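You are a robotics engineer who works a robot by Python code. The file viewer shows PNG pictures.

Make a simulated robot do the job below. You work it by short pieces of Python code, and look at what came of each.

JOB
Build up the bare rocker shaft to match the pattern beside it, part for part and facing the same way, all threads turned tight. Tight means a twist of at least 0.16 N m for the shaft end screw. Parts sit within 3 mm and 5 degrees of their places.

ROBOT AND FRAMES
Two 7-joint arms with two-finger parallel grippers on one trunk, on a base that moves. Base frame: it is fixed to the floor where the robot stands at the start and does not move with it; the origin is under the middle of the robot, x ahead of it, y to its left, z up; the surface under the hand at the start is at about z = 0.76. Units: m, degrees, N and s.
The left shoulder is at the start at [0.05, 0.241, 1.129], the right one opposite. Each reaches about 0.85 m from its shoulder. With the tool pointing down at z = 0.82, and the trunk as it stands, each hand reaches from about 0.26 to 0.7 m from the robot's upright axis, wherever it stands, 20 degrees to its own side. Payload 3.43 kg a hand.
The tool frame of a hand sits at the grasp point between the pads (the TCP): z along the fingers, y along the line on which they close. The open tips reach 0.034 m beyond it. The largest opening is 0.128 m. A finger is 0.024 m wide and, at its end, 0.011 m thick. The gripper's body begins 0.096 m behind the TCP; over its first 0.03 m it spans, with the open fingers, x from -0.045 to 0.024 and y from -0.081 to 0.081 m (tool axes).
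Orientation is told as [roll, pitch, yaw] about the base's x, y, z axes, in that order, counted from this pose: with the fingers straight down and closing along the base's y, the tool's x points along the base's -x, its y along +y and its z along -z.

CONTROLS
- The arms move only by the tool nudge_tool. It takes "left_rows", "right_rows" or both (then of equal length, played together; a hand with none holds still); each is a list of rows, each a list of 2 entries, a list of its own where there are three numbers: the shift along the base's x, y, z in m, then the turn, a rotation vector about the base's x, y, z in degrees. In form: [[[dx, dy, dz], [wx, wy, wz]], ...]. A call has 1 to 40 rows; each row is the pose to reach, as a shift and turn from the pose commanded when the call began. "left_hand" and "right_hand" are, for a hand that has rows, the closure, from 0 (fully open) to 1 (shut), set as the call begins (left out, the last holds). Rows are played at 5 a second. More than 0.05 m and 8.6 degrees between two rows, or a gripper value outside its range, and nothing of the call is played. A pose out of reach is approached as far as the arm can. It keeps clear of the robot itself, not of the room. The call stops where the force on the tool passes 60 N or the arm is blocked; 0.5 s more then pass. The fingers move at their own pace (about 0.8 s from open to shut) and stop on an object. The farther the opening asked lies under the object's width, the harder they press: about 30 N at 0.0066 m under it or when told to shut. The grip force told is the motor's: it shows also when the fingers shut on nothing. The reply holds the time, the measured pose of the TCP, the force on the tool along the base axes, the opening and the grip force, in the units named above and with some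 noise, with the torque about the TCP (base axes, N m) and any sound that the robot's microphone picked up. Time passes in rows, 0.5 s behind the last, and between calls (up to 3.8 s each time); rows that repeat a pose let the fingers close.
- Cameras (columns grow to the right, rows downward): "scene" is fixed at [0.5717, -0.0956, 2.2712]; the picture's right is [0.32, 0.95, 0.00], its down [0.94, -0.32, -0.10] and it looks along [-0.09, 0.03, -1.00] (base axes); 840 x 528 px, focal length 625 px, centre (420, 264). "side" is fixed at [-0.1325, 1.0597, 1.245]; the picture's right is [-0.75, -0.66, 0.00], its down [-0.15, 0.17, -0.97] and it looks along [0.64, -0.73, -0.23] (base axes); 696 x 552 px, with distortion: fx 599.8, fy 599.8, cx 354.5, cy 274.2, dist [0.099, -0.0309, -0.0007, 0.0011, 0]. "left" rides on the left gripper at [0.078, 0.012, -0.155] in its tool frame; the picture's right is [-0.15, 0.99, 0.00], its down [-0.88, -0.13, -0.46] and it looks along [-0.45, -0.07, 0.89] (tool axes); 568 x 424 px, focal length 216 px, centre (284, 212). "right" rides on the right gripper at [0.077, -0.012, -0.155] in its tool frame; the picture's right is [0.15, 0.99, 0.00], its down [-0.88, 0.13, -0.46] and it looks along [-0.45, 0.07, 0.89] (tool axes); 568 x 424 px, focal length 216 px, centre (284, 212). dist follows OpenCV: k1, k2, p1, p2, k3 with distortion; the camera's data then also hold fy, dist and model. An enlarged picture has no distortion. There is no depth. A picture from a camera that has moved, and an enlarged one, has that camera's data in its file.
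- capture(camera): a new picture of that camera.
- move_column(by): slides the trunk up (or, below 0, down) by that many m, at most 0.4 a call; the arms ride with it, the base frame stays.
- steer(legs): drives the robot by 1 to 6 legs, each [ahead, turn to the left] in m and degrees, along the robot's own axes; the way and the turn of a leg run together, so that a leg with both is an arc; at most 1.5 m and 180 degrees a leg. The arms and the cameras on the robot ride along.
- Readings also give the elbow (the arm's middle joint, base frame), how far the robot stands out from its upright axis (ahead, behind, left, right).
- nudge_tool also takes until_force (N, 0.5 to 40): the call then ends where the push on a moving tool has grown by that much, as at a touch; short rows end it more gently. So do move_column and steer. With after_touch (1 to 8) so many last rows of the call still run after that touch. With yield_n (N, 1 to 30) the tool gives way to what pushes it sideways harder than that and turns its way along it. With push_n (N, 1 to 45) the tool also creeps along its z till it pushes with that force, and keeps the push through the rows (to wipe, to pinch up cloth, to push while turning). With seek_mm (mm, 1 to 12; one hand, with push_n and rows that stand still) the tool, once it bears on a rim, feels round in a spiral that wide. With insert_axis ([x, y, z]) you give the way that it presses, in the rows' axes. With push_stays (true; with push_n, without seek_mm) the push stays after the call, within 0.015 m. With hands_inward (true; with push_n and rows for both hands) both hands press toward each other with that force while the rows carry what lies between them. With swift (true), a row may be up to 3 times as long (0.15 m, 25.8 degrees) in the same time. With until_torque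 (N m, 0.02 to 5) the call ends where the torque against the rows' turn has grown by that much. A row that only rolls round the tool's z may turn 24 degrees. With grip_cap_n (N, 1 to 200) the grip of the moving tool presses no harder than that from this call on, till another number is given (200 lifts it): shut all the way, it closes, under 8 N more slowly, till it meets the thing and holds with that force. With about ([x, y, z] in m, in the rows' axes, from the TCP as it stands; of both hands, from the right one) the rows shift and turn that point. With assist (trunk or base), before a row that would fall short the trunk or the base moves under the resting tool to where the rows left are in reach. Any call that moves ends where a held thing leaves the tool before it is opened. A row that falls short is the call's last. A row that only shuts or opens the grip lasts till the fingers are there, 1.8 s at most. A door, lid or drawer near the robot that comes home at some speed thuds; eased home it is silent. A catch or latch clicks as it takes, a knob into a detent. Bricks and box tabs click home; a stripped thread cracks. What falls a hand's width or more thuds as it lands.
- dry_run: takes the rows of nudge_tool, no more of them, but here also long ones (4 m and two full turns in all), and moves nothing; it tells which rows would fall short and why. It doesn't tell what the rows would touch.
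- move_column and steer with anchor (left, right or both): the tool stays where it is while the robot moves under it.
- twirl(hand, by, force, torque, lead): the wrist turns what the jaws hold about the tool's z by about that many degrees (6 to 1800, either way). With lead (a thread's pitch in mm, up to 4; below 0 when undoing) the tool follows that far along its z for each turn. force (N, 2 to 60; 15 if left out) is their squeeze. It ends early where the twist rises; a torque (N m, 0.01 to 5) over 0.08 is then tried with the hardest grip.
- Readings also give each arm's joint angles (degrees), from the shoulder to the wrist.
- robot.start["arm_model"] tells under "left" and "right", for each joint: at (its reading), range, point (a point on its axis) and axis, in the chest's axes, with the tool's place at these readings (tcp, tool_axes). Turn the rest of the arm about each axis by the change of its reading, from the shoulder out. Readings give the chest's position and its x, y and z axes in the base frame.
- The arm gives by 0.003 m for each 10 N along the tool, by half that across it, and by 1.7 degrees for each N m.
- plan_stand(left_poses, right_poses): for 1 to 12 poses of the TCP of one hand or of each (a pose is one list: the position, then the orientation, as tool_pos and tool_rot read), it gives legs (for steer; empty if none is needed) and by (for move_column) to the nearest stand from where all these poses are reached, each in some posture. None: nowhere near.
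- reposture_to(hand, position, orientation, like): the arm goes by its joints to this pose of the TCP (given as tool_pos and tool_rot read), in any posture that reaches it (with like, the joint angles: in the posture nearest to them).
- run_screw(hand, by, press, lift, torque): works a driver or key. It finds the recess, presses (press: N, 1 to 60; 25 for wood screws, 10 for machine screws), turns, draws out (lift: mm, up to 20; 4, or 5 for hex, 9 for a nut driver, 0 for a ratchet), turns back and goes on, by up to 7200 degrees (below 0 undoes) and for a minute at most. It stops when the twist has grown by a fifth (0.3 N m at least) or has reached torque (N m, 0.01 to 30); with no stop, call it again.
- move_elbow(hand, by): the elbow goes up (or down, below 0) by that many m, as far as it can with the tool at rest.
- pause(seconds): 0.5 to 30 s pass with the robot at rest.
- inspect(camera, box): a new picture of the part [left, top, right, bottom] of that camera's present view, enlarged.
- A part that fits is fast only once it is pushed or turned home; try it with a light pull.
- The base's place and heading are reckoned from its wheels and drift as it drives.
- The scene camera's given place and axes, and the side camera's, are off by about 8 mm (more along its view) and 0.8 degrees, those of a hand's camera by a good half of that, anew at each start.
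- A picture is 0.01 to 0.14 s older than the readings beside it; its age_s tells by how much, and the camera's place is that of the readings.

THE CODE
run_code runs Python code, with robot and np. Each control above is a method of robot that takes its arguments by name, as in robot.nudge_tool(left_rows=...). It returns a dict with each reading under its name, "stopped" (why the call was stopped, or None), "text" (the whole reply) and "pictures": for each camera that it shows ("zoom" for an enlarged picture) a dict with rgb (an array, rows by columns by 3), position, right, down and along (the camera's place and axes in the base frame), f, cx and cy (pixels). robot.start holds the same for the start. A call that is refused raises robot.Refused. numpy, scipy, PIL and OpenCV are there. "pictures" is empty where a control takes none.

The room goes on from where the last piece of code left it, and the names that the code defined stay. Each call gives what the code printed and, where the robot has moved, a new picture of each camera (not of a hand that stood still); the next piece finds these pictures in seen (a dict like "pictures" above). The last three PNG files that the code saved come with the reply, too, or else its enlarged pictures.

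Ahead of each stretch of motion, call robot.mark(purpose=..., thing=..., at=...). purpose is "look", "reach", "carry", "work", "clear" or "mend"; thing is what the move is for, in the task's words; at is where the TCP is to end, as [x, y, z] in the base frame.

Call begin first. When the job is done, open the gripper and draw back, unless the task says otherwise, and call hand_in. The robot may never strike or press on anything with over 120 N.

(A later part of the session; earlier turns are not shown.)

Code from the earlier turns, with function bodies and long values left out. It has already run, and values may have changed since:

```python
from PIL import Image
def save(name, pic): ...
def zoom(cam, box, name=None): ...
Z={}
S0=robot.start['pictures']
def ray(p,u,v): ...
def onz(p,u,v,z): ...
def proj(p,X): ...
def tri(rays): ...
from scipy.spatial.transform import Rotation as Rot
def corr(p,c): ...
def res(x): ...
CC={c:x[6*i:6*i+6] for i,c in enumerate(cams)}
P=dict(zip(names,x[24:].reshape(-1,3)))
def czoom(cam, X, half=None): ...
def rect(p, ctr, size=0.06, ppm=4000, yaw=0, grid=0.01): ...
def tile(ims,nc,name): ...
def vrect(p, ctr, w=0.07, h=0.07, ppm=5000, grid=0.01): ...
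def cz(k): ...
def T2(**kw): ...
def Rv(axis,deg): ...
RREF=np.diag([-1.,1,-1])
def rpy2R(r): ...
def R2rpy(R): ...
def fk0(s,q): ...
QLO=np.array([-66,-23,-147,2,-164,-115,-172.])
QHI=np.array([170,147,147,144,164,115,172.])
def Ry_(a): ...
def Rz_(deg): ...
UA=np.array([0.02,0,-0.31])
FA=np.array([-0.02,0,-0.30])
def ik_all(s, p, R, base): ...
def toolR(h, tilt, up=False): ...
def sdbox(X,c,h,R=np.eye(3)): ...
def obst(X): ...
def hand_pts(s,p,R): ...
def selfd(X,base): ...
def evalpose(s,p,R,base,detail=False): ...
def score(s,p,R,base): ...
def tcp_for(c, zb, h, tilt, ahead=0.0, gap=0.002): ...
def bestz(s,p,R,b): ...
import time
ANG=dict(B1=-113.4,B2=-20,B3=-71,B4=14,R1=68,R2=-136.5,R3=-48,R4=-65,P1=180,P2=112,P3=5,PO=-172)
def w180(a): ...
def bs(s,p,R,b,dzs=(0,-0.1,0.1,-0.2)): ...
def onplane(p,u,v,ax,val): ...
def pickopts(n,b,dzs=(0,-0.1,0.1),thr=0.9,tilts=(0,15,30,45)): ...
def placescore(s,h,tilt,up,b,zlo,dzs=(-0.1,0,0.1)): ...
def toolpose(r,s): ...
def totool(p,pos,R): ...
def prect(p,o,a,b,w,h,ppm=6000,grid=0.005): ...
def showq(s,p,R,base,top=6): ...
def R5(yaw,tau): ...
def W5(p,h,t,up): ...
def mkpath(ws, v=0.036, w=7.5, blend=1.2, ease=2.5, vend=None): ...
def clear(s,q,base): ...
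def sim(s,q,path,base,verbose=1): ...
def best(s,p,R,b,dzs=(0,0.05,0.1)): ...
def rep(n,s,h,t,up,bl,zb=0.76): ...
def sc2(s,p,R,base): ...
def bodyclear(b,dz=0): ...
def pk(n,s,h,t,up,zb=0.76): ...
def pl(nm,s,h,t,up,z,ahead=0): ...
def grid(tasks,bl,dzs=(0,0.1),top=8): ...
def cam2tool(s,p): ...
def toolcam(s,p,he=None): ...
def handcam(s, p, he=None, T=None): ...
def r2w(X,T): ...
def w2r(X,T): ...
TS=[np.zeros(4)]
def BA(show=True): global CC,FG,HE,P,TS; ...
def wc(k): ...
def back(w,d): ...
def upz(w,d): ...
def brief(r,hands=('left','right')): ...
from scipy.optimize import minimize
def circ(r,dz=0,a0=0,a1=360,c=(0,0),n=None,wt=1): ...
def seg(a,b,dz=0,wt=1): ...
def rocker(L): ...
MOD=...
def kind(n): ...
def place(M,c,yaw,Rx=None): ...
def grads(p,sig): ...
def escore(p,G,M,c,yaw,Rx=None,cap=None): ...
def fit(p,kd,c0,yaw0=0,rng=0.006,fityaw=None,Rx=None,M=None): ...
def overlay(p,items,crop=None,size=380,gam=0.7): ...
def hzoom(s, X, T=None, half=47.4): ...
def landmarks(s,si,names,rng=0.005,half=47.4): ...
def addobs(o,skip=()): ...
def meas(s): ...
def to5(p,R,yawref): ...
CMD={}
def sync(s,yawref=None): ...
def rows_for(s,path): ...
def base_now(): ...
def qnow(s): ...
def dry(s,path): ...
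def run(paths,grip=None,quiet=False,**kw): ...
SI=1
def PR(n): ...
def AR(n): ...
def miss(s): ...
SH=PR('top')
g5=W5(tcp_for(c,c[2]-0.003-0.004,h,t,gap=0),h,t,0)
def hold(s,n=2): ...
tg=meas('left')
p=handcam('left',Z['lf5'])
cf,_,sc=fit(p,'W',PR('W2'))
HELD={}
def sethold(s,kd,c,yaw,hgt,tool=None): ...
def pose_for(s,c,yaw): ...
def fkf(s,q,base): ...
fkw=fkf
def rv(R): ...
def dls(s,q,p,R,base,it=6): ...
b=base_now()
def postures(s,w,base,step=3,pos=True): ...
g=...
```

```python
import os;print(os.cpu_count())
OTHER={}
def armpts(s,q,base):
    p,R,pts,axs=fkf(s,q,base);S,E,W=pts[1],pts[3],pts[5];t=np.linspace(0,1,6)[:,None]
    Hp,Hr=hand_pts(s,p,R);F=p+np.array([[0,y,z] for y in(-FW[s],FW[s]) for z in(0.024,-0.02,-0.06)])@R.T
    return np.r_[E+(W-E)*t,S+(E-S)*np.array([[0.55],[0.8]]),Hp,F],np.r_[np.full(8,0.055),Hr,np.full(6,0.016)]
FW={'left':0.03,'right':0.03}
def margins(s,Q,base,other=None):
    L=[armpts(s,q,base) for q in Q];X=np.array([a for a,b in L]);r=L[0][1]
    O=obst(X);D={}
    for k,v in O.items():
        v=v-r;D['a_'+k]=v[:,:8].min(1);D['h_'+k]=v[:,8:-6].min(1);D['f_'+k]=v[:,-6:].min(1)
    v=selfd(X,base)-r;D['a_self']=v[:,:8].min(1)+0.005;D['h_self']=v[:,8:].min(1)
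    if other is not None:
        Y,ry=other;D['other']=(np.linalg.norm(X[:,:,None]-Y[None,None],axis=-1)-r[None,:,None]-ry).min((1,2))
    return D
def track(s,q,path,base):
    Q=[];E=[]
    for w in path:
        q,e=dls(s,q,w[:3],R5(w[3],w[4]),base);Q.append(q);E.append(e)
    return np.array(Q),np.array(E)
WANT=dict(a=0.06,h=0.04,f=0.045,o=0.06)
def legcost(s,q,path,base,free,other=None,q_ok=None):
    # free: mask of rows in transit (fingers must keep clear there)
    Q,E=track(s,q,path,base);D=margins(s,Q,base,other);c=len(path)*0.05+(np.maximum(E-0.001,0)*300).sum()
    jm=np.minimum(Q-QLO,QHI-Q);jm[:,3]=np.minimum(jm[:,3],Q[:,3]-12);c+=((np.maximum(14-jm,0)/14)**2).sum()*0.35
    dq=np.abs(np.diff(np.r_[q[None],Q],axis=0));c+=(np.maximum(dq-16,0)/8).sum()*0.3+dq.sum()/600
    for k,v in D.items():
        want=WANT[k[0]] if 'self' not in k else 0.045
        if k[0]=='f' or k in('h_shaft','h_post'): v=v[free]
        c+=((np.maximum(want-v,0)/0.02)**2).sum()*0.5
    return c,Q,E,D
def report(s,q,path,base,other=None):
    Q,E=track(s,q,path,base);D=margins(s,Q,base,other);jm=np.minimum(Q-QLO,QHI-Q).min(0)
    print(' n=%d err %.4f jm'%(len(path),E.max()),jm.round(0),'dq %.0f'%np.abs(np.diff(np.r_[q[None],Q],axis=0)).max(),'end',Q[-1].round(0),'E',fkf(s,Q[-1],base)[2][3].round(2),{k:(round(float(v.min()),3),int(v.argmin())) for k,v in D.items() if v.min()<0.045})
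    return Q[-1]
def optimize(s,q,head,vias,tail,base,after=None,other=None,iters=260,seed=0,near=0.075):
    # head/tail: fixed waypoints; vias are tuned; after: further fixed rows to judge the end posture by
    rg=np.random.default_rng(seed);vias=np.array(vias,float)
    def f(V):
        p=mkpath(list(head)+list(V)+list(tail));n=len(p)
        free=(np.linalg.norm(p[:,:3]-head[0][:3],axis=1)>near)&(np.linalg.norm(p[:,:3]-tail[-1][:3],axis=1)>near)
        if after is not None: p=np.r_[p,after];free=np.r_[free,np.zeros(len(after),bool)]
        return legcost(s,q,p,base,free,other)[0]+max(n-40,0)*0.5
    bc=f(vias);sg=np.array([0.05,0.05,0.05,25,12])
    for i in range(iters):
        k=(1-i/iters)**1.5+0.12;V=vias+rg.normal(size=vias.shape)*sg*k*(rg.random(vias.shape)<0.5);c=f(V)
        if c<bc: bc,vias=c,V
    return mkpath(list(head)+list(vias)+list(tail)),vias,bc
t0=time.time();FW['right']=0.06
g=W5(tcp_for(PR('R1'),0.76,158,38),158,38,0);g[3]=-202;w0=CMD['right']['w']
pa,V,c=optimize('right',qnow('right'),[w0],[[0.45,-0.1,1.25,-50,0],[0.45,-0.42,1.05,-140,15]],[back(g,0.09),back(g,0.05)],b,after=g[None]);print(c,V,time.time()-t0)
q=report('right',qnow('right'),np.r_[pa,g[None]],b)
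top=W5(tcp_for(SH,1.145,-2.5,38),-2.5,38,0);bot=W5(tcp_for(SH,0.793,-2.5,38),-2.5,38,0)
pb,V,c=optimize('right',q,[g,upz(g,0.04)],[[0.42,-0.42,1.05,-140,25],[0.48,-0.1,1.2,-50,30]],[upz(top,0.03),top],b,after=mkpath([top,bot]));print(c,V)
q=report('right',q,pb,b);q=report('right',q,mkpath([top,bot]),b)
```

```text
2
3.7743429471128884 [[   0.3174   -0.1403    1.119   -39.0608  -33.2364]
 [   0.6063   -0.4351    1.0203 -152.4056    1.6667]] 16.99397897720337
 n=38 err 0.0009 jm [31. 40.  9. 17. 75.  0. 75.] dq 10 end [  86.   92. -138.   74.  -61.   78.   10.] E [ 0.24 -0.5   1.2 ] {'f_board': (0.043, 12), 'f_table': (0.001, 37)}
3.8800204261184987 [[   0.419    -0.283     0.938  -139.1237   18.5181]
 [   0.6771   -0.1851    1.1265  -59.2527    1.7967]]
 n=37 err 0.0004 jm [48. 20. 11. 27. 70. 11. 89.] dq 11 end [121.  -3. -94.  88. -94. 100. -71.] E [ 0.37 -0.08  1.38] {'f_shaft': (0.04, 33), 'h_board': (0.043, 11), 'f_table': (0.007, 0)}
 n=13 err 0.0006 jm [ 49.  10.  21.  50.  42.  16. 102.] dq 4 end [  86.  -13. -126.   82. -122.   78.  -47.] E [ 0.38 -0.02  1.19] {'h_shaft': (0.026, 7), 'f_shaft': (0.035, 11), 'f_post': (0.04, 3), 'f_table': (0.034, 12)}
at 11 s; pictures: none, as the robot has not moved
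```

```python
_lc=legcost
def legcost(s,q,path,base,free,other=None):
    c,Q,E,D=_lc(s,q,path,base,free,other)
    d=np.diff(path,axis=0)
    return c+3*np.linalg.norm(d[:,:3],axis=1).sum()+np.abs(d[:,3:]).sum()/150,Q,E,D
def evalpair(ps,base):
    n=max(len(p) for p in ps.values());A={}
    for s,p in ps.items():
        Q,_=track(s,qnow(s),np.r_[p,np.repeat(p[-1:],n-len(p),0)],base);A[s]=[armpts(s,q,base) for q in Q]
    return min((np.linalg.norm(a[0][:,None]-b_[0][None],axis=-1)-a[1][:,None]-b_[1]).min() for a,b_ in zip(A['left'],A['right']))
hR=AR('R1')+90
def rock_grasp(c,phi,mode,t,up,yawref,L,dh=0):
    # mode: heading relative to the tip direction; end-to-end grasps centre between the two ends
    h=phi+mode+dh;cc=np.array(c,float)
    if abs(mode)==90: cc[:2]+=(L-0.0375)/2*np.array([np.cos(np.radians(phi)),np.sin(np.radians(phi))])
    w=W5(tcp_for(cc,cc[2]-0.018,h,t,ahead=-0.001,gap=0.0022),h,t,up);w[3]=yawref+w180(w[3]-yawref);return w
gR=rock_grasp(PR('R1'),AR('R1'),90,38,0,-202,0.050);print(gR)
pa,V,c=optimize('right',qnow('right'),[w0],[[0.36,-0.14,1.2,-50,-10],[0.48,-0.44,1.02,-150,10]],[back(gR,0.09),back(gR,0.05)],b,after=gR[None],iters=400);print(c,V)
report('right',qnow('right'),np.r_[pa,gR[None]],b)
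FW['left']=0.025
wl=CMD['left']['w'];topL=pose_for('left',SH+[0,0,0.003+0.012],-10);botL=pose_for('left',np.r_[SH[:2],0.80],-10)
pl_,V,c=optimize('left',qnow('left'),[wl,upz(wl,0.04)],[[0.39,0.32,1.1,5,38]],[upz(topL,0.025),topL],b,after=mkpath([topL,botL]),iters=150);print(c,V)
q=report('left',qnow('left'),pl_,b);report('left',q,mkpath([topL,botL]),b)
print('between arms',evalpair({'left':pl_,'right':pa},b));print(dry('left',pl_),dry('right',pa))
```

```text
[   0.3082   -0.4841    0.7968 -201.7498   38.    ]
8.536553881977376 [[   0.3294   -0.1511    1.127   -37.3695  -29.3226]
 [   0.4768   -0.3711    0.9787 -148.1289   12.7391]]
 n=37 err 0.0008 jm [31. 40.  7. 12. 73.  0. 75.] dq 10 end [  89.   92. -140.   74.  -61.   79.   11.] E [ 0.24 -0.5   1.2 ] {'f_board': (0.042, 12), 'f_table': (0.002, 36)}
4.965997446027179 [[ 0.4491  0.3298  1.1199 19.0237 37.5233]]
 n=17 err 0.0005 jm [47. 58. 24. 25.  9. 45. 48.] dq 6 end [ 122.   35.  -98.  116.  -93.   65. -124.] E [0.12 0.47 1.36] {'f_shaft': (0.007, 13), 'f_post': (0.03, 12), 'f_table': (0.026, 0)}
 n=13 err 0.0001 jm [49. 51. 28. 22.  9. 51. 48.] dq 7 end [  80.   28. -119.  109. -155.   48.  -96.] E [0.18 0.46 1.16] {'h_shaft': (0.026, 11), 'f_shaft': (-0.001, 12), 'f_post': (0.015, 11), 'f_table': (0.032, 12)}
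between arms 0.25526412931405107
every row is in reach right hand would fall short: row 28, 29, 30, 31, 32, 33, 34, 35, 36 (row 28: joint 7 at its end (1 is at the shoulder); short by 0.014 m and 179.0 degrees; another posture of the arm reaches the last pose; with assist the robot looks for a place from which the rows are in reach)
at 11 s; pictures: scene, side
```

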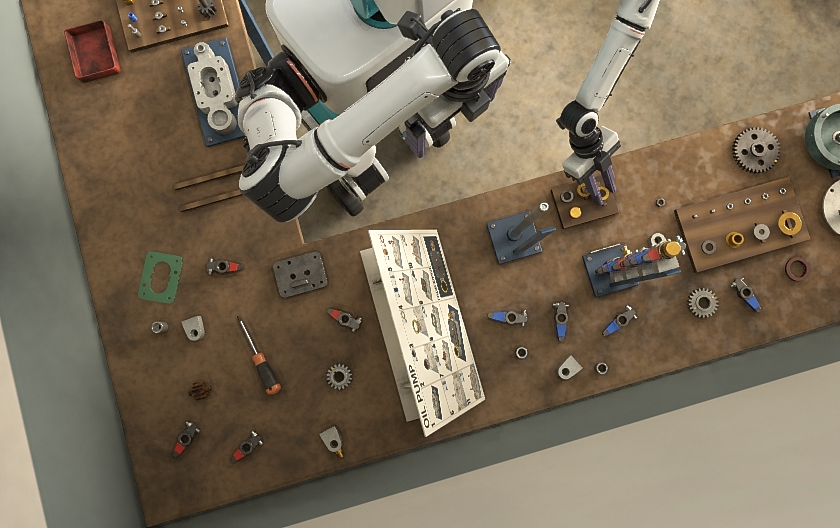

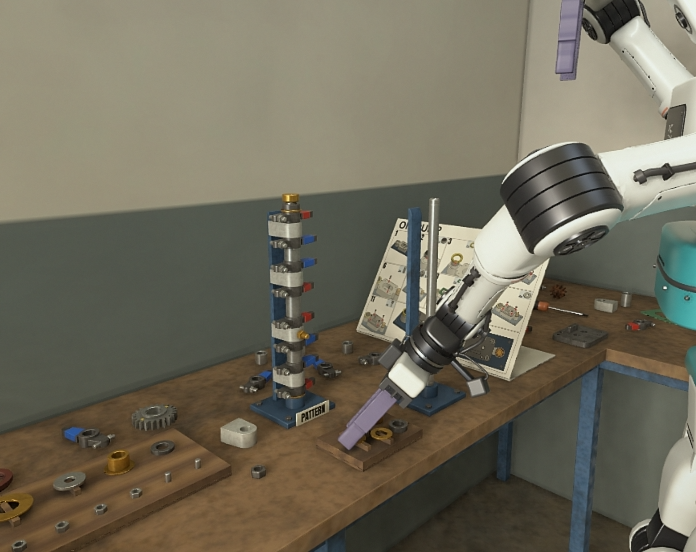

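```python
def rows_for(s,path):
    c=CMD[s];out=[];prev=np.zeros(3)
    for w in path:
        v=Rot.from_matrix(R5(w[3],w[4])@c['R'].T).as_rotvec(degrees=True);n=np.linalg.norm(v)
        if n>1e-6:
            v2=v*(n-360)/n
            if np.linalg.norm(v2-prev)<np.linalg.norm(v-prev): v=v2
        prev=v;out.append([(w[:3]-c['p']).round(5).tolist(),v.round(3).tolist()])
    return out
rw=np.array(rows_for('right',pa));print(np.linalg.norm(np.diff(rw[:,1],axis=0),axis=1).round(1))
pl_=mkpath([wl,upz(wl,0.05),np.r_[0.41,0.33,1.14,10,38],upz(topL,0.035)+[0,0.05,0,0,0],upz(topL,0.02),topL],v=[0.025,0.04,0.035,0.025,0.012])
q=report('left',qnow('left'),pl_,b);print((pl_[-9:]-topL)[:,:3].round(3))
print(dry('left',pl_),dry('right',pa))
```

```text
[4.5 7.1 7.5 7.5 7.5 7.5 7.4 7.2 6.9 7.  7.5 7.7 7.7 7.7 7.7 7.7 7.7 7.7 7.8 7.8 7.8 7.8 7.9 8.  8.1 8.3 8.5 8.8 9.  9.3 9.4 8.4 5.8 2.6 0.8]
 n=19 err 0.0005 jm [43. 57. 24. 19.  9. 49. 41.] dq 7 end [ 125.   34. -101.  116.  -91.   62. -124.] E [0.11 0.47 1.37] {'f_shaft': (0.011, 18), 'f_post': (0.036, 18), 'f_table': (0.024, 0)}
[[-0.02   0.118 -0.033]
 [-0.014  0.096 -0.008]
 [-0.008  0.073  0.011]
 [-0.003  0.049  0.022]
 [-0.001  0.028  0.023]
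 [-0.     0.012  0.017]
 [-0.     0.004  0.008]
 [-0.     0.001  0.002]
 [ 0.     0.     0.   ]]
every row is in reach every row is in reach
at 11 s; pictures: scene, side
```

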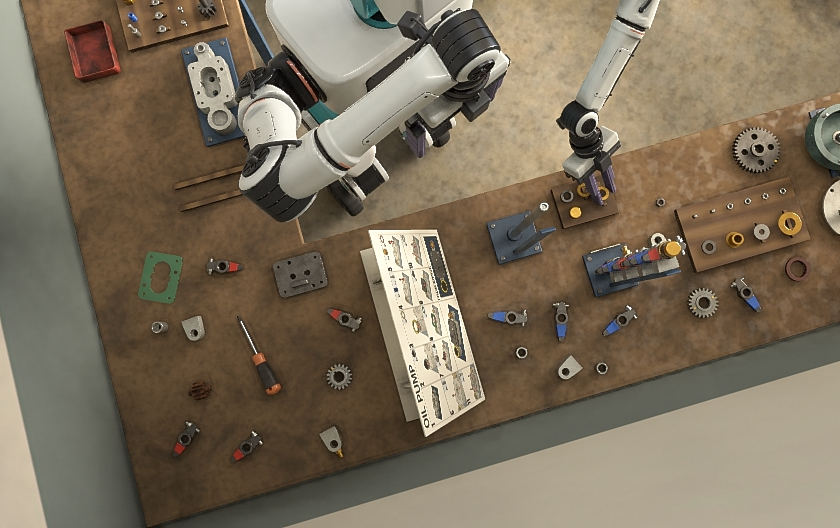

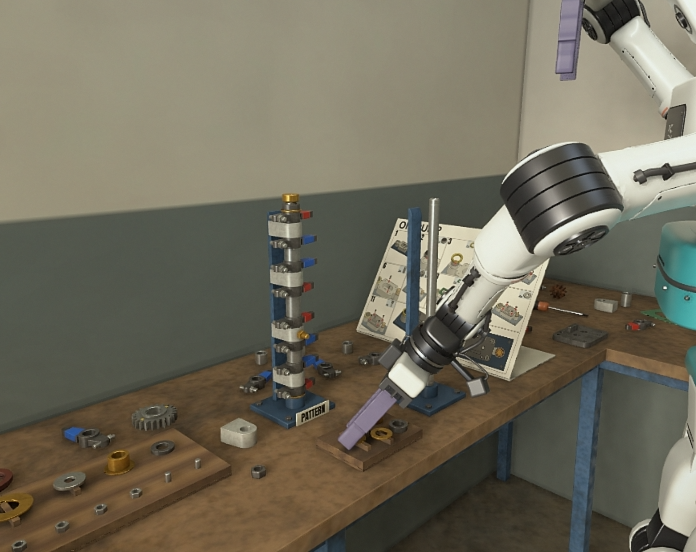

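```python
def retime(s,path):
    full=np.r_[CMD[s]['w'][None],path]
    for k in range(3):
        rw=np.r_[np.zeros((1,2,3)),np.array(rows_for(s,full[1:]))];d=np.linalg.norm(np.diff(rw,axis=0),axis=2)
        c=np.maximum(np.maximum(d[:,0]/0.047,d[:,1]/8.2),1)
        if c.max()<1.03: break
        t=np.r_[0,np.cumsum(c)];u=np.linspace(0,t[-1],int(np.ceil(t[-1]))+1)
        full=np.stack([np.interp(u,t,full[:,i]) for i in range(5)],1)
    return full[1:]
pa=retime('right',pa);print(len(pa))
robot.mark(purpose='carry',thing='brass washer',at=botL[:3].round(4).tolist())
r=run({'left':pl_,'right':pa},{'right':0.104})
```

```text
37
t 18.8 stopped: None base [0.0001, 0.0029, 20.8] chest [0.0006, -0.0007, 1.2187]
  left [0.4349, 0.2031, 1.1698] [-0.3, -38.0, -9.8] F [-1.0, -0.3, -0.2] M [0.02, 0.0, 0.02] w 0.0323 17.3 q [124.4, 34.5, -101.2, 116.0, -91.5, 61.7, -124.1] E [0.1131, 0.4707, 1.366]
  right [0.3361, -0.4947, 0.8332] [-0.2, -37.8, 158.4] F [0.1, -0.3, -0.2] M [-0.03, -0.02, 0.01] w 0.1041 0.1 q [85.0, 93.1, -127.4, 71.0, -64.4, 87.5, 10.8] E [0.2398, -0.4998, 1.2086]
  extra {"left joints allow a turn about the tool's z of": [40.0, -290.0], "right joints allow a turn about the tool's z of": [160.0, -180.0]}
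   left miss mm [-1.6  1.5 -1.5] deg [-0.25 -0.13  0.06]
   right miss mm [ 0.4  1.  -2. ] deg [-0.1  -0.17 -0.  ]
at 19 s; pictures: scene, right, left, side
```

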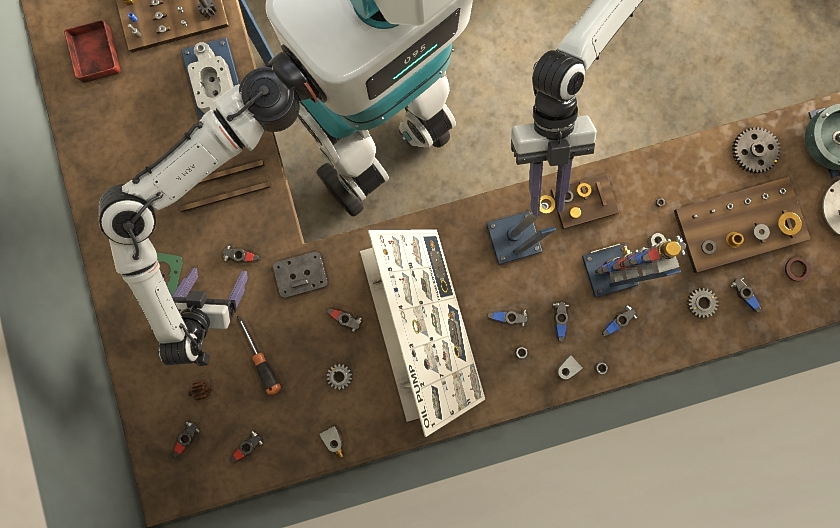

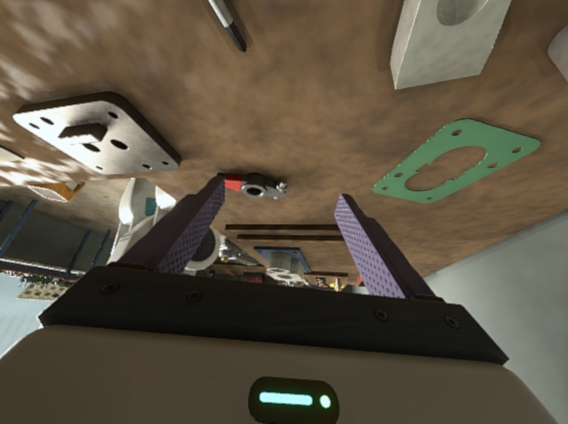

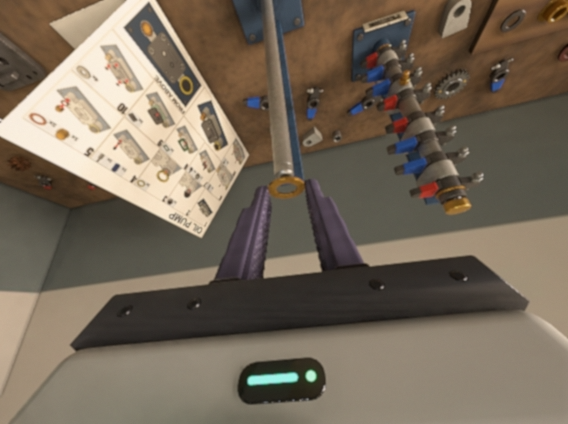

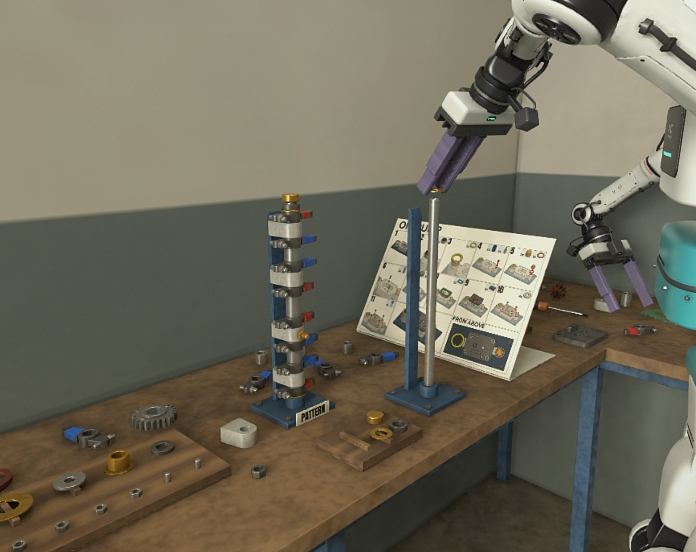

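```python
print(r['text'][-900:])
print(pa[-16:].round(3))
a=zoom('scene',[120,235,330,367]);save('a.png',a)
A=seen['scene']['rgb'].astype(float);B=S0['scene']['rgb'].astype(float)
Image.fromarray(np.clip(np.abs(A-B)*3,0,255).astype(np.uint8)).save('b.png')
```

```text
orce: [-1.0, -0.3, -0.2]
left_moment: [0.02, 0.0, 0.02]
left_grip_width: 0.0323
left_gripper_force: 17.3
left_joint angles: [124.4, 34.5, -101.2, 116.0, -91.5, 61.7, -124.1]
left_elbow: [0.1131, 0.4707, 1.366]
right_tool_pos: [0.3361, -0.4947, 0.8332]
right_tool_rot: [-0.2, -37.8, 158.4]
right_contact_force: [0.1, -0.3, -0.2]
right_moment: [-0.03, -0.02, 0.01]
right_grip_width: 0.1041
right_gripper_force: 0.1
right_joint angles: [85.0, 93.1, -127.4, 71.0, -64.4, 87.5, 10.8]
right_elbow: [0.2398, -0.4998, 1.2086]
left joints allow a turn about the tool's z of: [40.0, -290.0]
right joints allow a turn about the tool's z of: [160.0, -180.0]
trunk travel left (down, up): [-0.39, 0.011]
robot x, y, heading: [0.0001, 0.0029, 20.8]
stands out: [0.518, 0.28, 0.463, 0.735]
chest position: [0.0006, -0.0007, 1.2187]
chest axes: [[0.9354, 0.3535, -0.0001], [-0.3535, 0.9354, 0.0], [0.0001, 0.0, 1.0]]
[[   0.44    -0.315    1.016 -120.102    2.096]
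 [   0.449   -0.329    1.007 -127.024    4.727]
 [   0.457   -0.343    0.998 -133.941    7.37 ]
 [   0.463   -0.357    0.988 -140.837   10.064]
 [   0.464   -0.372    0.977 -147.682   12.874]
 [   0.459   -0.387    0.965 -154.404   15.81 ]
 [   0.448   -0.403    0.952 -160.935   18.799]
 [   0.435   -0.419    0.939 -167.279   21.765]
 [   0.421   -0.434    0.926 -173.445   24.666]
 [   0.408   -0.449    0.914 -179.429   27.485]
 [   0.395   -0.463    0.902 -185.219   30.212]
 [   0.382   -0.477    0.889 -190.802   32.842]
 [   0.367   -0.489    0.873 -196.096   35.337]
 [   0.351   -0.494    0.854 -199.706   37.037]
 [   0.34    -0.495    0.841 -201.281   37.779]
 [   0.337   -0.495    0.836 -201.75    38.   ]]
at 19 s; pictures: a.png, b.png
```

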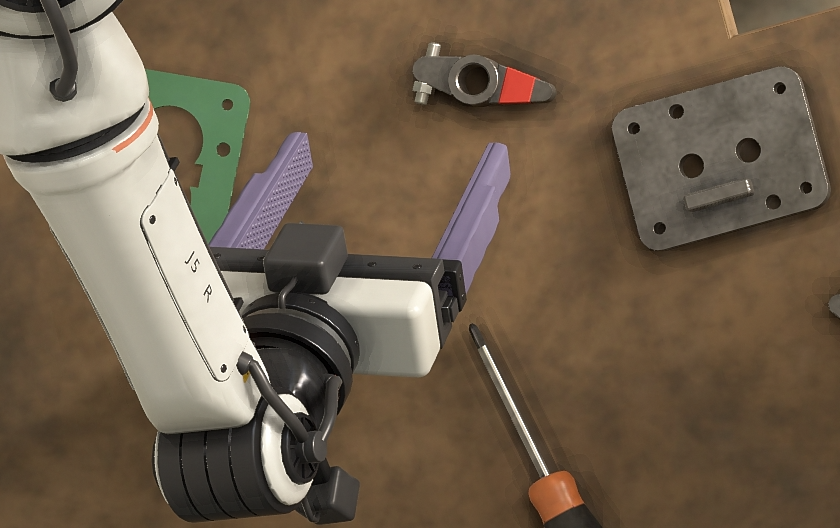

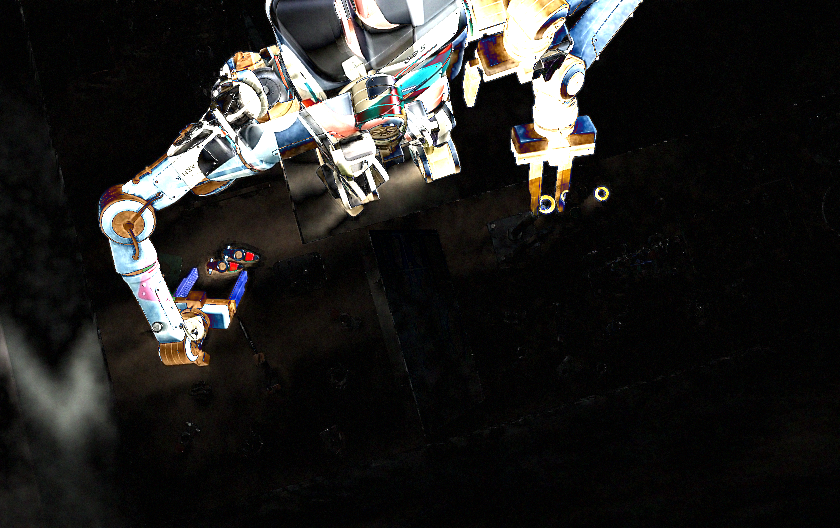

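```python
def heldpose(s,tool=None):
    p,R=tool or meas(s);H=HELD[s];return p+R@H['cl'],R@H['Rl']
def yawof(R): return np.degrees(np.arctan2(R[1,0],R[0,0]))
def checkhold(s,update=True,rng=0.003,half=47.4):
    c,R=heldpose(s);raw=hzoom(s,c,None,half);p=handcam(s,raw);y0=yawof(R);Rx=R@Rz_(-y0)
    cf,yf,sc=fit(p,HELD[s]['kind'],c,y0,rng,Rx=Rx);print(' in hand: shift mm',((cf-c)*1000).round(1),'turn %.1f'%(yf-y0),'score %.2f'%sc,'lean deg',np.degrees(R[:2,2]).round(2))
    if update:
        t,Rt=cam2tool(s,raw);HELD[s]['cl']=Rt.T@(cf-t);HELD[s]['Rl']=Rt.T@Rx@Rz_(yf);HELD[s]['dyaw']=w180(to5(t,Rt,0)[3]-yf)
    return cf,yf,Rx,p
def shaftmodel(camdir,L=0.06):
    # the shaft's two silhouette lines and its rim
    n=np.array([-camdir[1],camdir[0]]);n/=np.linalg.norm(n);z=-np.linspace(0.004,L,40)
    return np.r_[np.concatenate([np.c_[np.tile(sg*0.009*n,(40,1)),z,np.tile([0,0,1,1],(40,1))] for sg in(1,-1)]),MOD['top']]
def hoverview(s,update=True):
    cf,yf,Rx,p=checkhold(s,update);T=TS[SI];cw=r2w(cf,T);kd=HELD[s]['kind'];yw=yf+np.degrees(T[3])
    ims=[overlay(p,[(kd,cf,yf,Rx),(shaftmodel(SH-p['position'],0.03),SH,0)],size=420)]
    for cam in('scene','side'):
        q=czoom(cam,cw);ims.append(overlay(q,[(kd,cw,yw,Rx),(shaftmodel(P['top']-q['position'],0.03),P['top'],0)],size=420))
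    tile(ims,3,'a.png');print(' part - shaft mm',((cf-SH)*1000).round(1),'yaw %.1f'%yf)
    return cf,yf
cf,yf=hoverview('left')
```

```text
in hand: shift mm [-0.   0.2 -0. ] turn 0.0 score 0.50 lean deg [-0.12  0.29]
 part - shaft mm [-1.6  1.5 13.5] yaw -35.1
at 19 s; pictures: a.png
```

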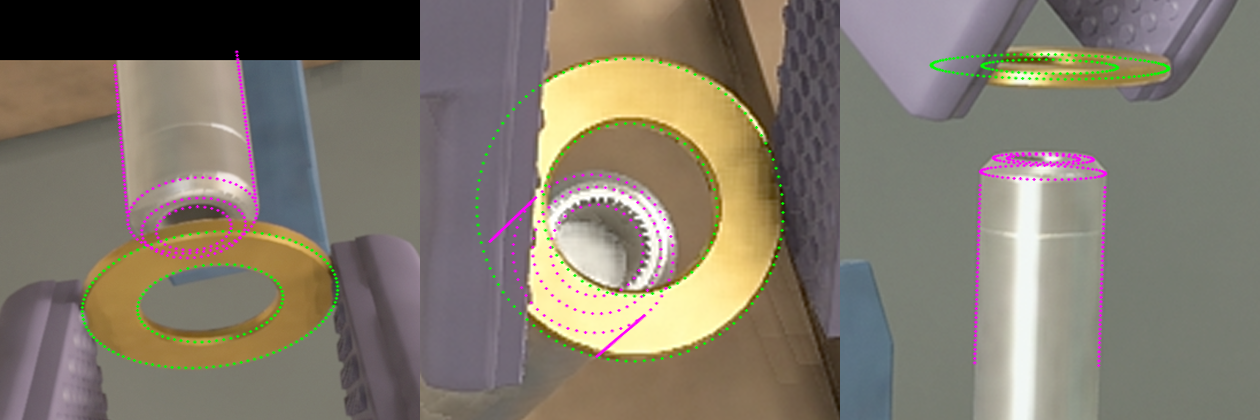

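```python
def at(s,zb,yaw,off=(0,0)): return pose_for(s,np.r_[SH[:2]+np.array(off),zb+HELD[s]['h']],yaw)
def thread(s,yaw,depth=0.022,k=0.6,F=7):
    m=miss(s);m[2]=0;m[3:]*=0.5
    w1=at(s,SH[2]+0.005,yaw)-k*m;w2=at(s,SH[2]-depth,yaw)-k*m*0.7
    r=run({s:mkpath([CMD[s]['w'],w1,w2],v=0.005,blend=0.4,ease=1)},until_force=F)
    c,R=heldpose(s);print(' part - shaft mm',((c-SH)*1000).round(1),'yaw %.1f'%yawof(R));return r
r=thread('left',-10)
cf,yf=hoverview('left',False)
```

```text
t 21.1 stopped: None base [0.0001, 0.0029, 20.8] chest [0.0007, -0.0009, 1.2187]
  left [0.4357, 0.2022, 1.1369] [-0.1, -38.0, -10.1] F [2.1, -2.5, 1.2] M [-0.03, -0.06, -0.02] w 0.0323 17.0 q [121.1, 34.4, -103.6, 118.4, -97.6, 59.4, -120.5] E [0.1209, 0.4719, 1.3561]
  extra {"left joints allow a turn about the tool's z of": [50.0, -300.0]}
   left miss mm [-0.2  1.5 -0.5] deg [-0.19 -0.24 -0.12]
 part - shaft mm [  0.6   0.7 -19.5] yaw -35.3
 in hand: shift mm [-0.  -0.3  0. ] turn 0.0 score 0.45 lean deg [-0.2   0.23]
 part - shaft mm [  0.6   0.4 -19.5] yaw -35.3
at 21 s; pictures: scene, left, side, a.png
```

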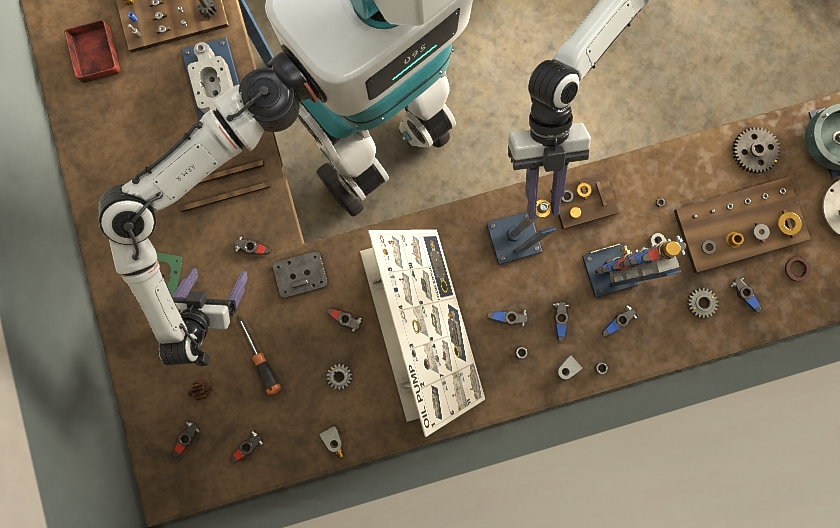

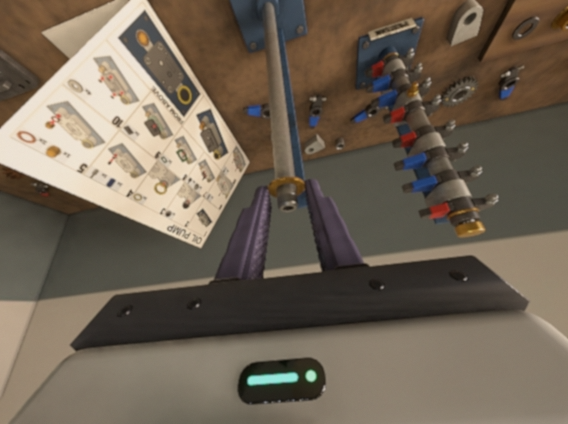

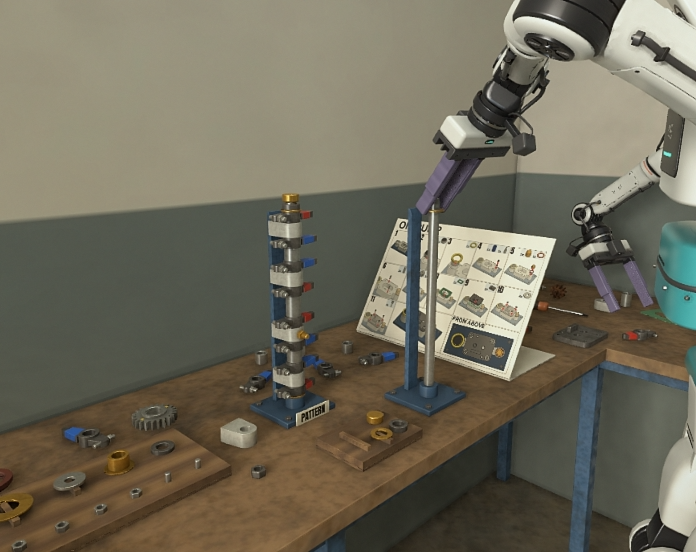

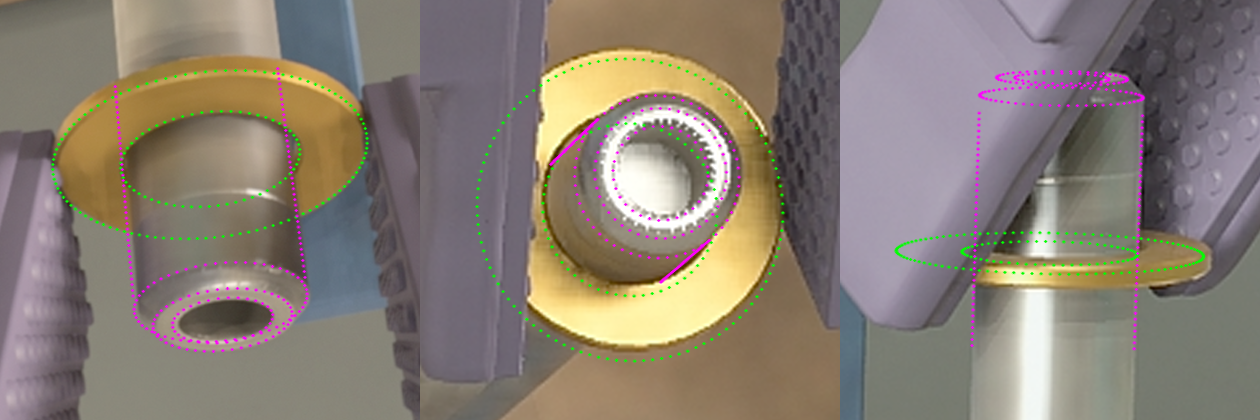

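```python
cs=corr(S0['scene'],CC['t']);x0=onz(cs,247,246,P['R1'][2])
q=czoom('scene',x0);c1,y1,sc=fit(q,'R',x0,60,0.01);print(c1,y1,sc,'was',P['R1'])
qs=czoom('side',c1);raw=hzoom('right',c1,TS[SI]);qr=handcam('right',raw,None,TS[SI])
tile([overlay(k,[('R',c1,y1)],size=420) for k in(q,qs,qr)],3,'a.png')
p0=corr(a,CC['t']);print('between',onz(p0,473,80,P['R1'][2]))
```

```text
[ 0.2677 -0.4118  0.777 ] 56.291887378113756 0.7191914912983959 was [ 0.292  -0.4891  0.777 ]
between [ 0.2786 -0.4445  0.777 ]
at 21 s; pictures: a.png
```

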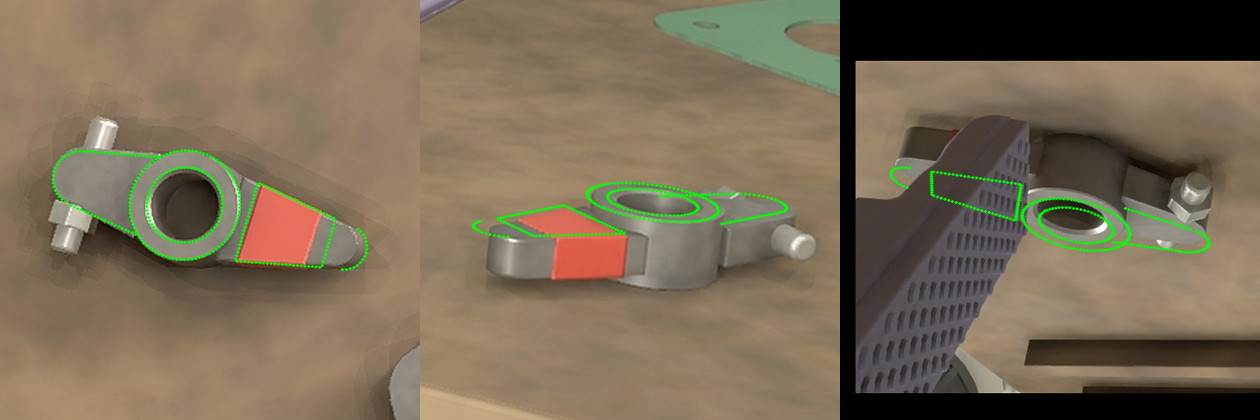

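```python
w=CMD['left']['w'];c,_=heldpose('left');dz=0.7955-(c[2]-0.003)
r=run({'left':mkpath([w,upz(w,dz)+[0.0002,-0.0003,0,0,0]],v=0.028,ease=3.5)})
c,_=heldpose('left');print(c-SH,c[2])
q=czoom('scene',c1);c2,y2,sc=fit(q,'R',c1,y1,0.02);print(c2,y2,sc)
cw=r2w(c,TS[SI]);qs=czoom('side',cw);ph=handcam('left',hzoom('left',c))
boss=np.r_[circ(0.017,-0.0012),circ(0.0158)]
tile([overlay(q,[('R',c2,y2)],size=420),overlay(qs,[('W',cw,0),(boss,r2w(np.r_[SH[:2],0.7895],TS[SI]),0)],size=420),overlay(ph,[('W',c,0),(boss,np.r_[SH[:2],0.7895],0)],size=420)],3,'a.png')
```

```text
t 24.4 stopped: None base [0.0001, 0.0029, 20.8] chest [0.0007, -0.0008, 1.2184]
  left [0.4364, 0.202, 0.8255] [0.1, -37.9, -10.2] F [1.7, -1.5, -0.1] M [-0.02, -0.1, -0.01] w 0.0323 17.3 q [80.9, 26.9, -120.2, 107.9, -155.1, 48.0, -95.2] E [0.1786, 0.4577, 1.1659]
  extra {"left joints allow a turn about the tool's z of": [110.0, -330.0]}
   left miss mm [-0.8  1.3 -0.8] deg [ 0.09 -0.1  -0.04]
[ 0.0001  0.0004 -0.3315] 0.7981809640162544
[ 0.2676 -0.4118  0.777 ] 56.27971173368195 0.7315699729722933
at 24 s; pictures: scene, left, side, a.png
```

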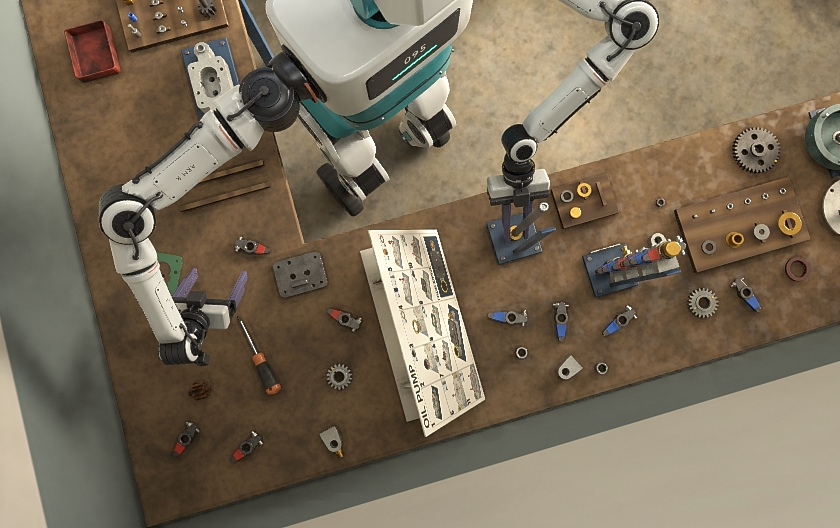

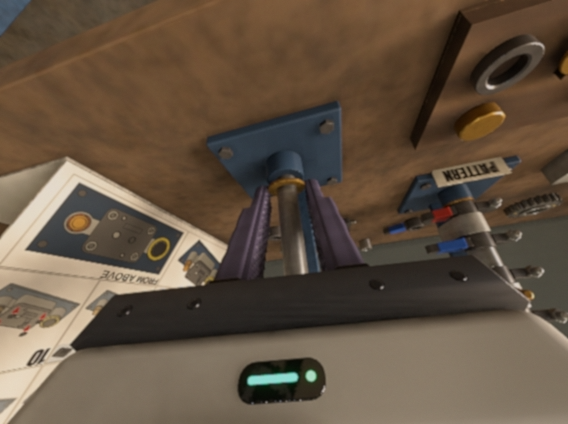

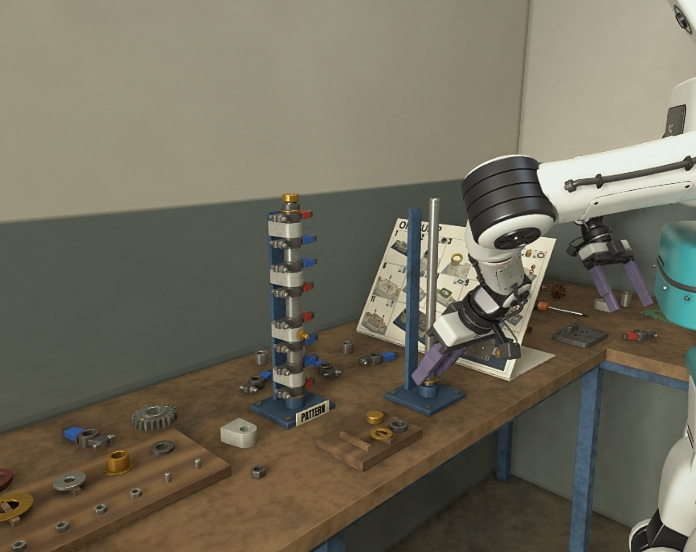

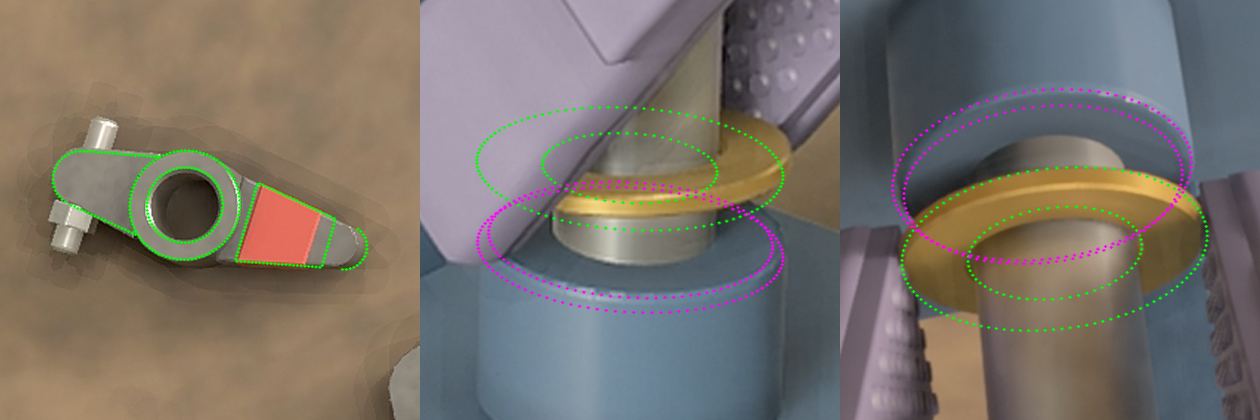

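```python
P['R1m']=c2.copy();ANG['R1m']=y2
def ped_grasp(c,psi,mode,t,up,yawref,along=0.025):
    cc=np.array(c,float);cc[:2]+=along*np.array([np.cos(np.radians(psi)),np.sin(np.radians(psi))]);h=psi+mode
    w=W5(tcp_for(cc,cc[2]-0.024,h,t,gap=0.003),h,t,up);w[3]=yawref+w180(w[3]-yawref);return w
gP=ped_grasp(PR('P3'),AR('P3'),0,45,0,0);wl=CMD['left']['w'];b=base_now();FW['left']=0.035
pl_,V,c=optimize('left',qnow('left'),[wl,back(wl,0.06)],[[0.40,0.36,0.91,0,42]],[back(gP,0.09),back(gP,0.05)],b,after=gP[None],iters=150);print(c,V)
report('left',qnow('left'),np.r_[pl_,gP[None]],b)
pl_=np.r_[hold('left',3),pl_];d=dry('left',pl_);print(d)
if d.startswith('every'):
    robot.mark(purpose='clear',thing='brass washer',at=pl_[-1][:3].round(4).tolist())
    r=run({'left':pl_},{'left':0.054})
    qs=czoom('side',np.r_[P['top'][:2],0.79]);save('a.png',qs)
```

```text
4.861579039347928 [[  0.3702   0.324    0.868  -12.8375  37.8623]]
 n=17 err 0.0009 jm [75. 44.  0. 22.  9. 65. 62.] dq 32 end [  82.   21. -147.   44. -150.   -5.  -78.] E [0.2  0.44 1.16] {'h_shaft': (0.028, 0), 'f_shaft': (0.006, 1), 'f_post': (0.022, 0), 'h_pattern': (0.024, 16), 'f_pattern': (0.028, 13), 'f_table': (0.003, 16)}
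every row is in reach
t 29.0 stopped: None base [0.0001, 0.0029, 20.8] chest [-0.001, 0.0003, 1.2165]
  left [0.5467, 0.5204, 0.8296] [0.2, -44.8, 6.4] F [0.3, -0.1, 0.1] M [0.01, 0.01, -0.01] w 0.0538 0.0 q [84.4, 35.9, -128.0, 63.5, -116.6, 9.5, -130.7] E [0.1407, 0.4926, 1.1809]
  extra {"left joints allow a turn about the tool's z of": [100.0, -360.0]}
   left miss mm [ 0.2  2.4 -1.5] deg [ 0.04  0.15 -0.23]
at 29 s; pictures: scene, left, side, a.png
```

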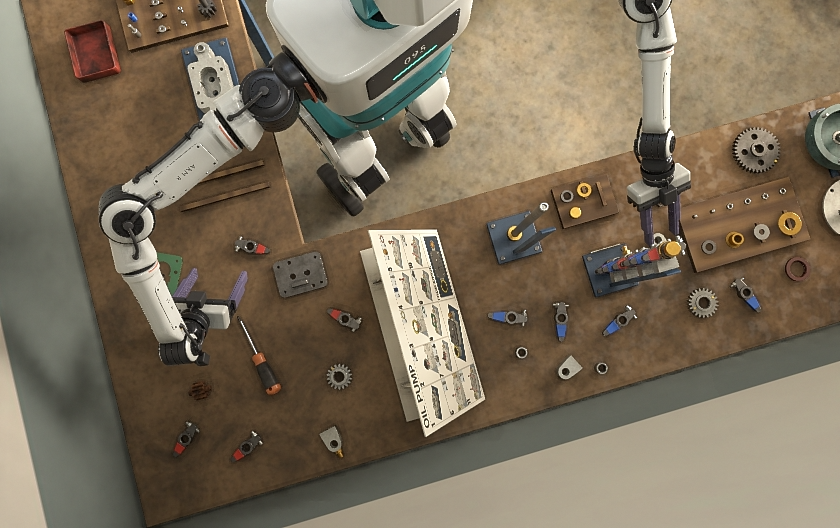

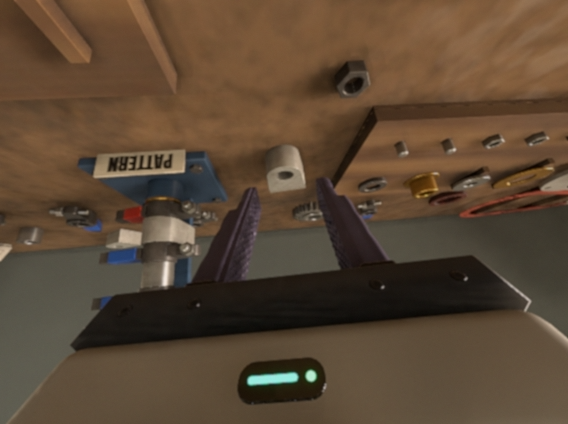

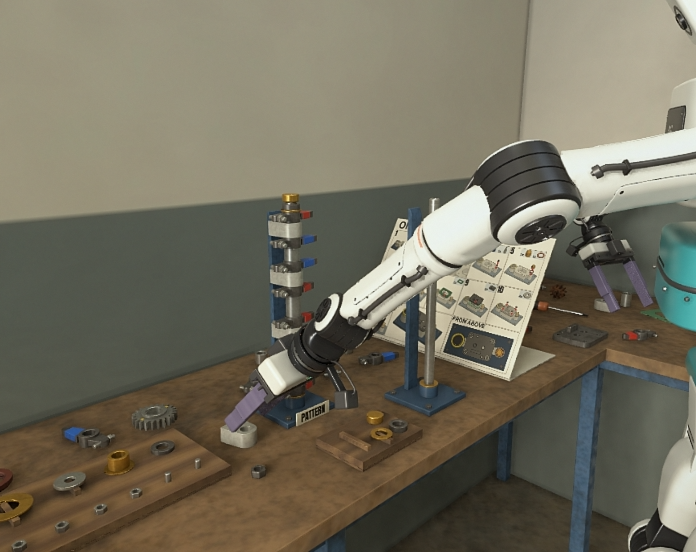

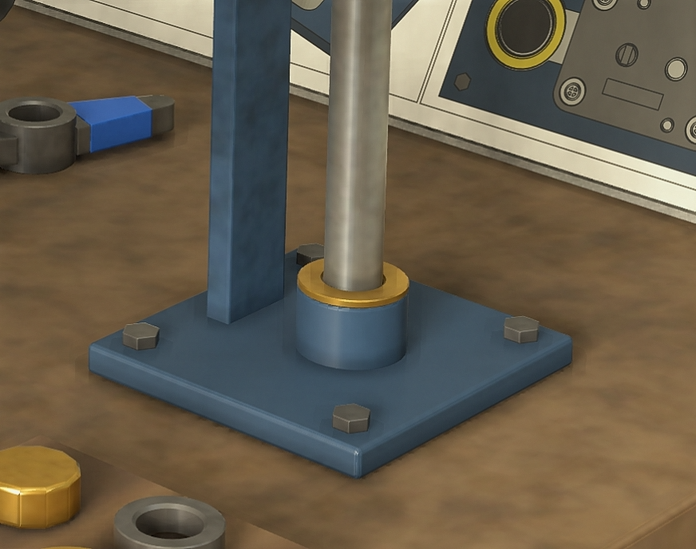

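```python
def rocker(L,b1,d=-0.003,da=-0.003,w1=0.0073,La=0.0375):
    return np.r_[circ(0.0148),circ(0.0102),seg((0.0168,0.011),(b1,w1),d),seg((0.0168,-0.011),(b1,-w1),d),seg((0.0168,-0.011),(0.0168,0.011),d),seg((b1,-w1),(b1,w1),d),
      circ(0.006,d,-80,80,(L-0.006,0)),seg((-0.011,0.011),(-La+0.0065,0.0075),da),seg((-0.011,-0.011),(-La+0.0065,-0.0075),da),circ(0.0075,da,100,260,(-La+0.0075,0))]
def tune(n,v0):
    V=[czoom('scene',P[n]),czoom('side',P[n])];Gs=[grads(p,1.2) for p in V];caps=[np.percentile(np.hypot(G[0][1],G[1][1]),98)*1.7 for G in Gs]
    def f(v):
        M=rocker(*(v[:6]/1000));return -sum(escore(p,G,M,P[n]+np.r_[v[6+2*i:8+2*i],0]/1000,ANG[n]+v[10],None,cap) for i,(p,G,cap) in enumerate(zip(V,Gs,caps)))
    v=np.r_[v0,np.zeros(5)];v=minimize(f,v,method='Powell',bounds=[(a-2.5,a+2.5) for a in v],options=dict(xtol=0.05,ftol=1e-4)).x;print(n,v.round(1),-f(v)/2)
    return [overlay(p,[(rocker(*(v[:6]/1000)),P[n]+np.r_[v[6+2*i:8+2*i],0]/1000,ANG[n]+v[10])],size=340) for i,p in enumerate(V)]
tile(tune('R1m',[47.5,34,-4,-3,7.5,37.5])+tune('B1',[55.5,43.5,-4,-3,7.2,37.5]),4,'a.png')
```

```text
R1m [46.6 35.1 -4.1 -4.4  7.7 38.2 -0.  -0.  -1.1 -1.4 -0.2] 0.6530445516367549
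B1 [56.1 44.2 -3.4 -3.4  7.8 38.   1.1  0.1  0.1 -0.1 -1.4] 0.46502011116373043
at 29 s; pictures: a.png
```

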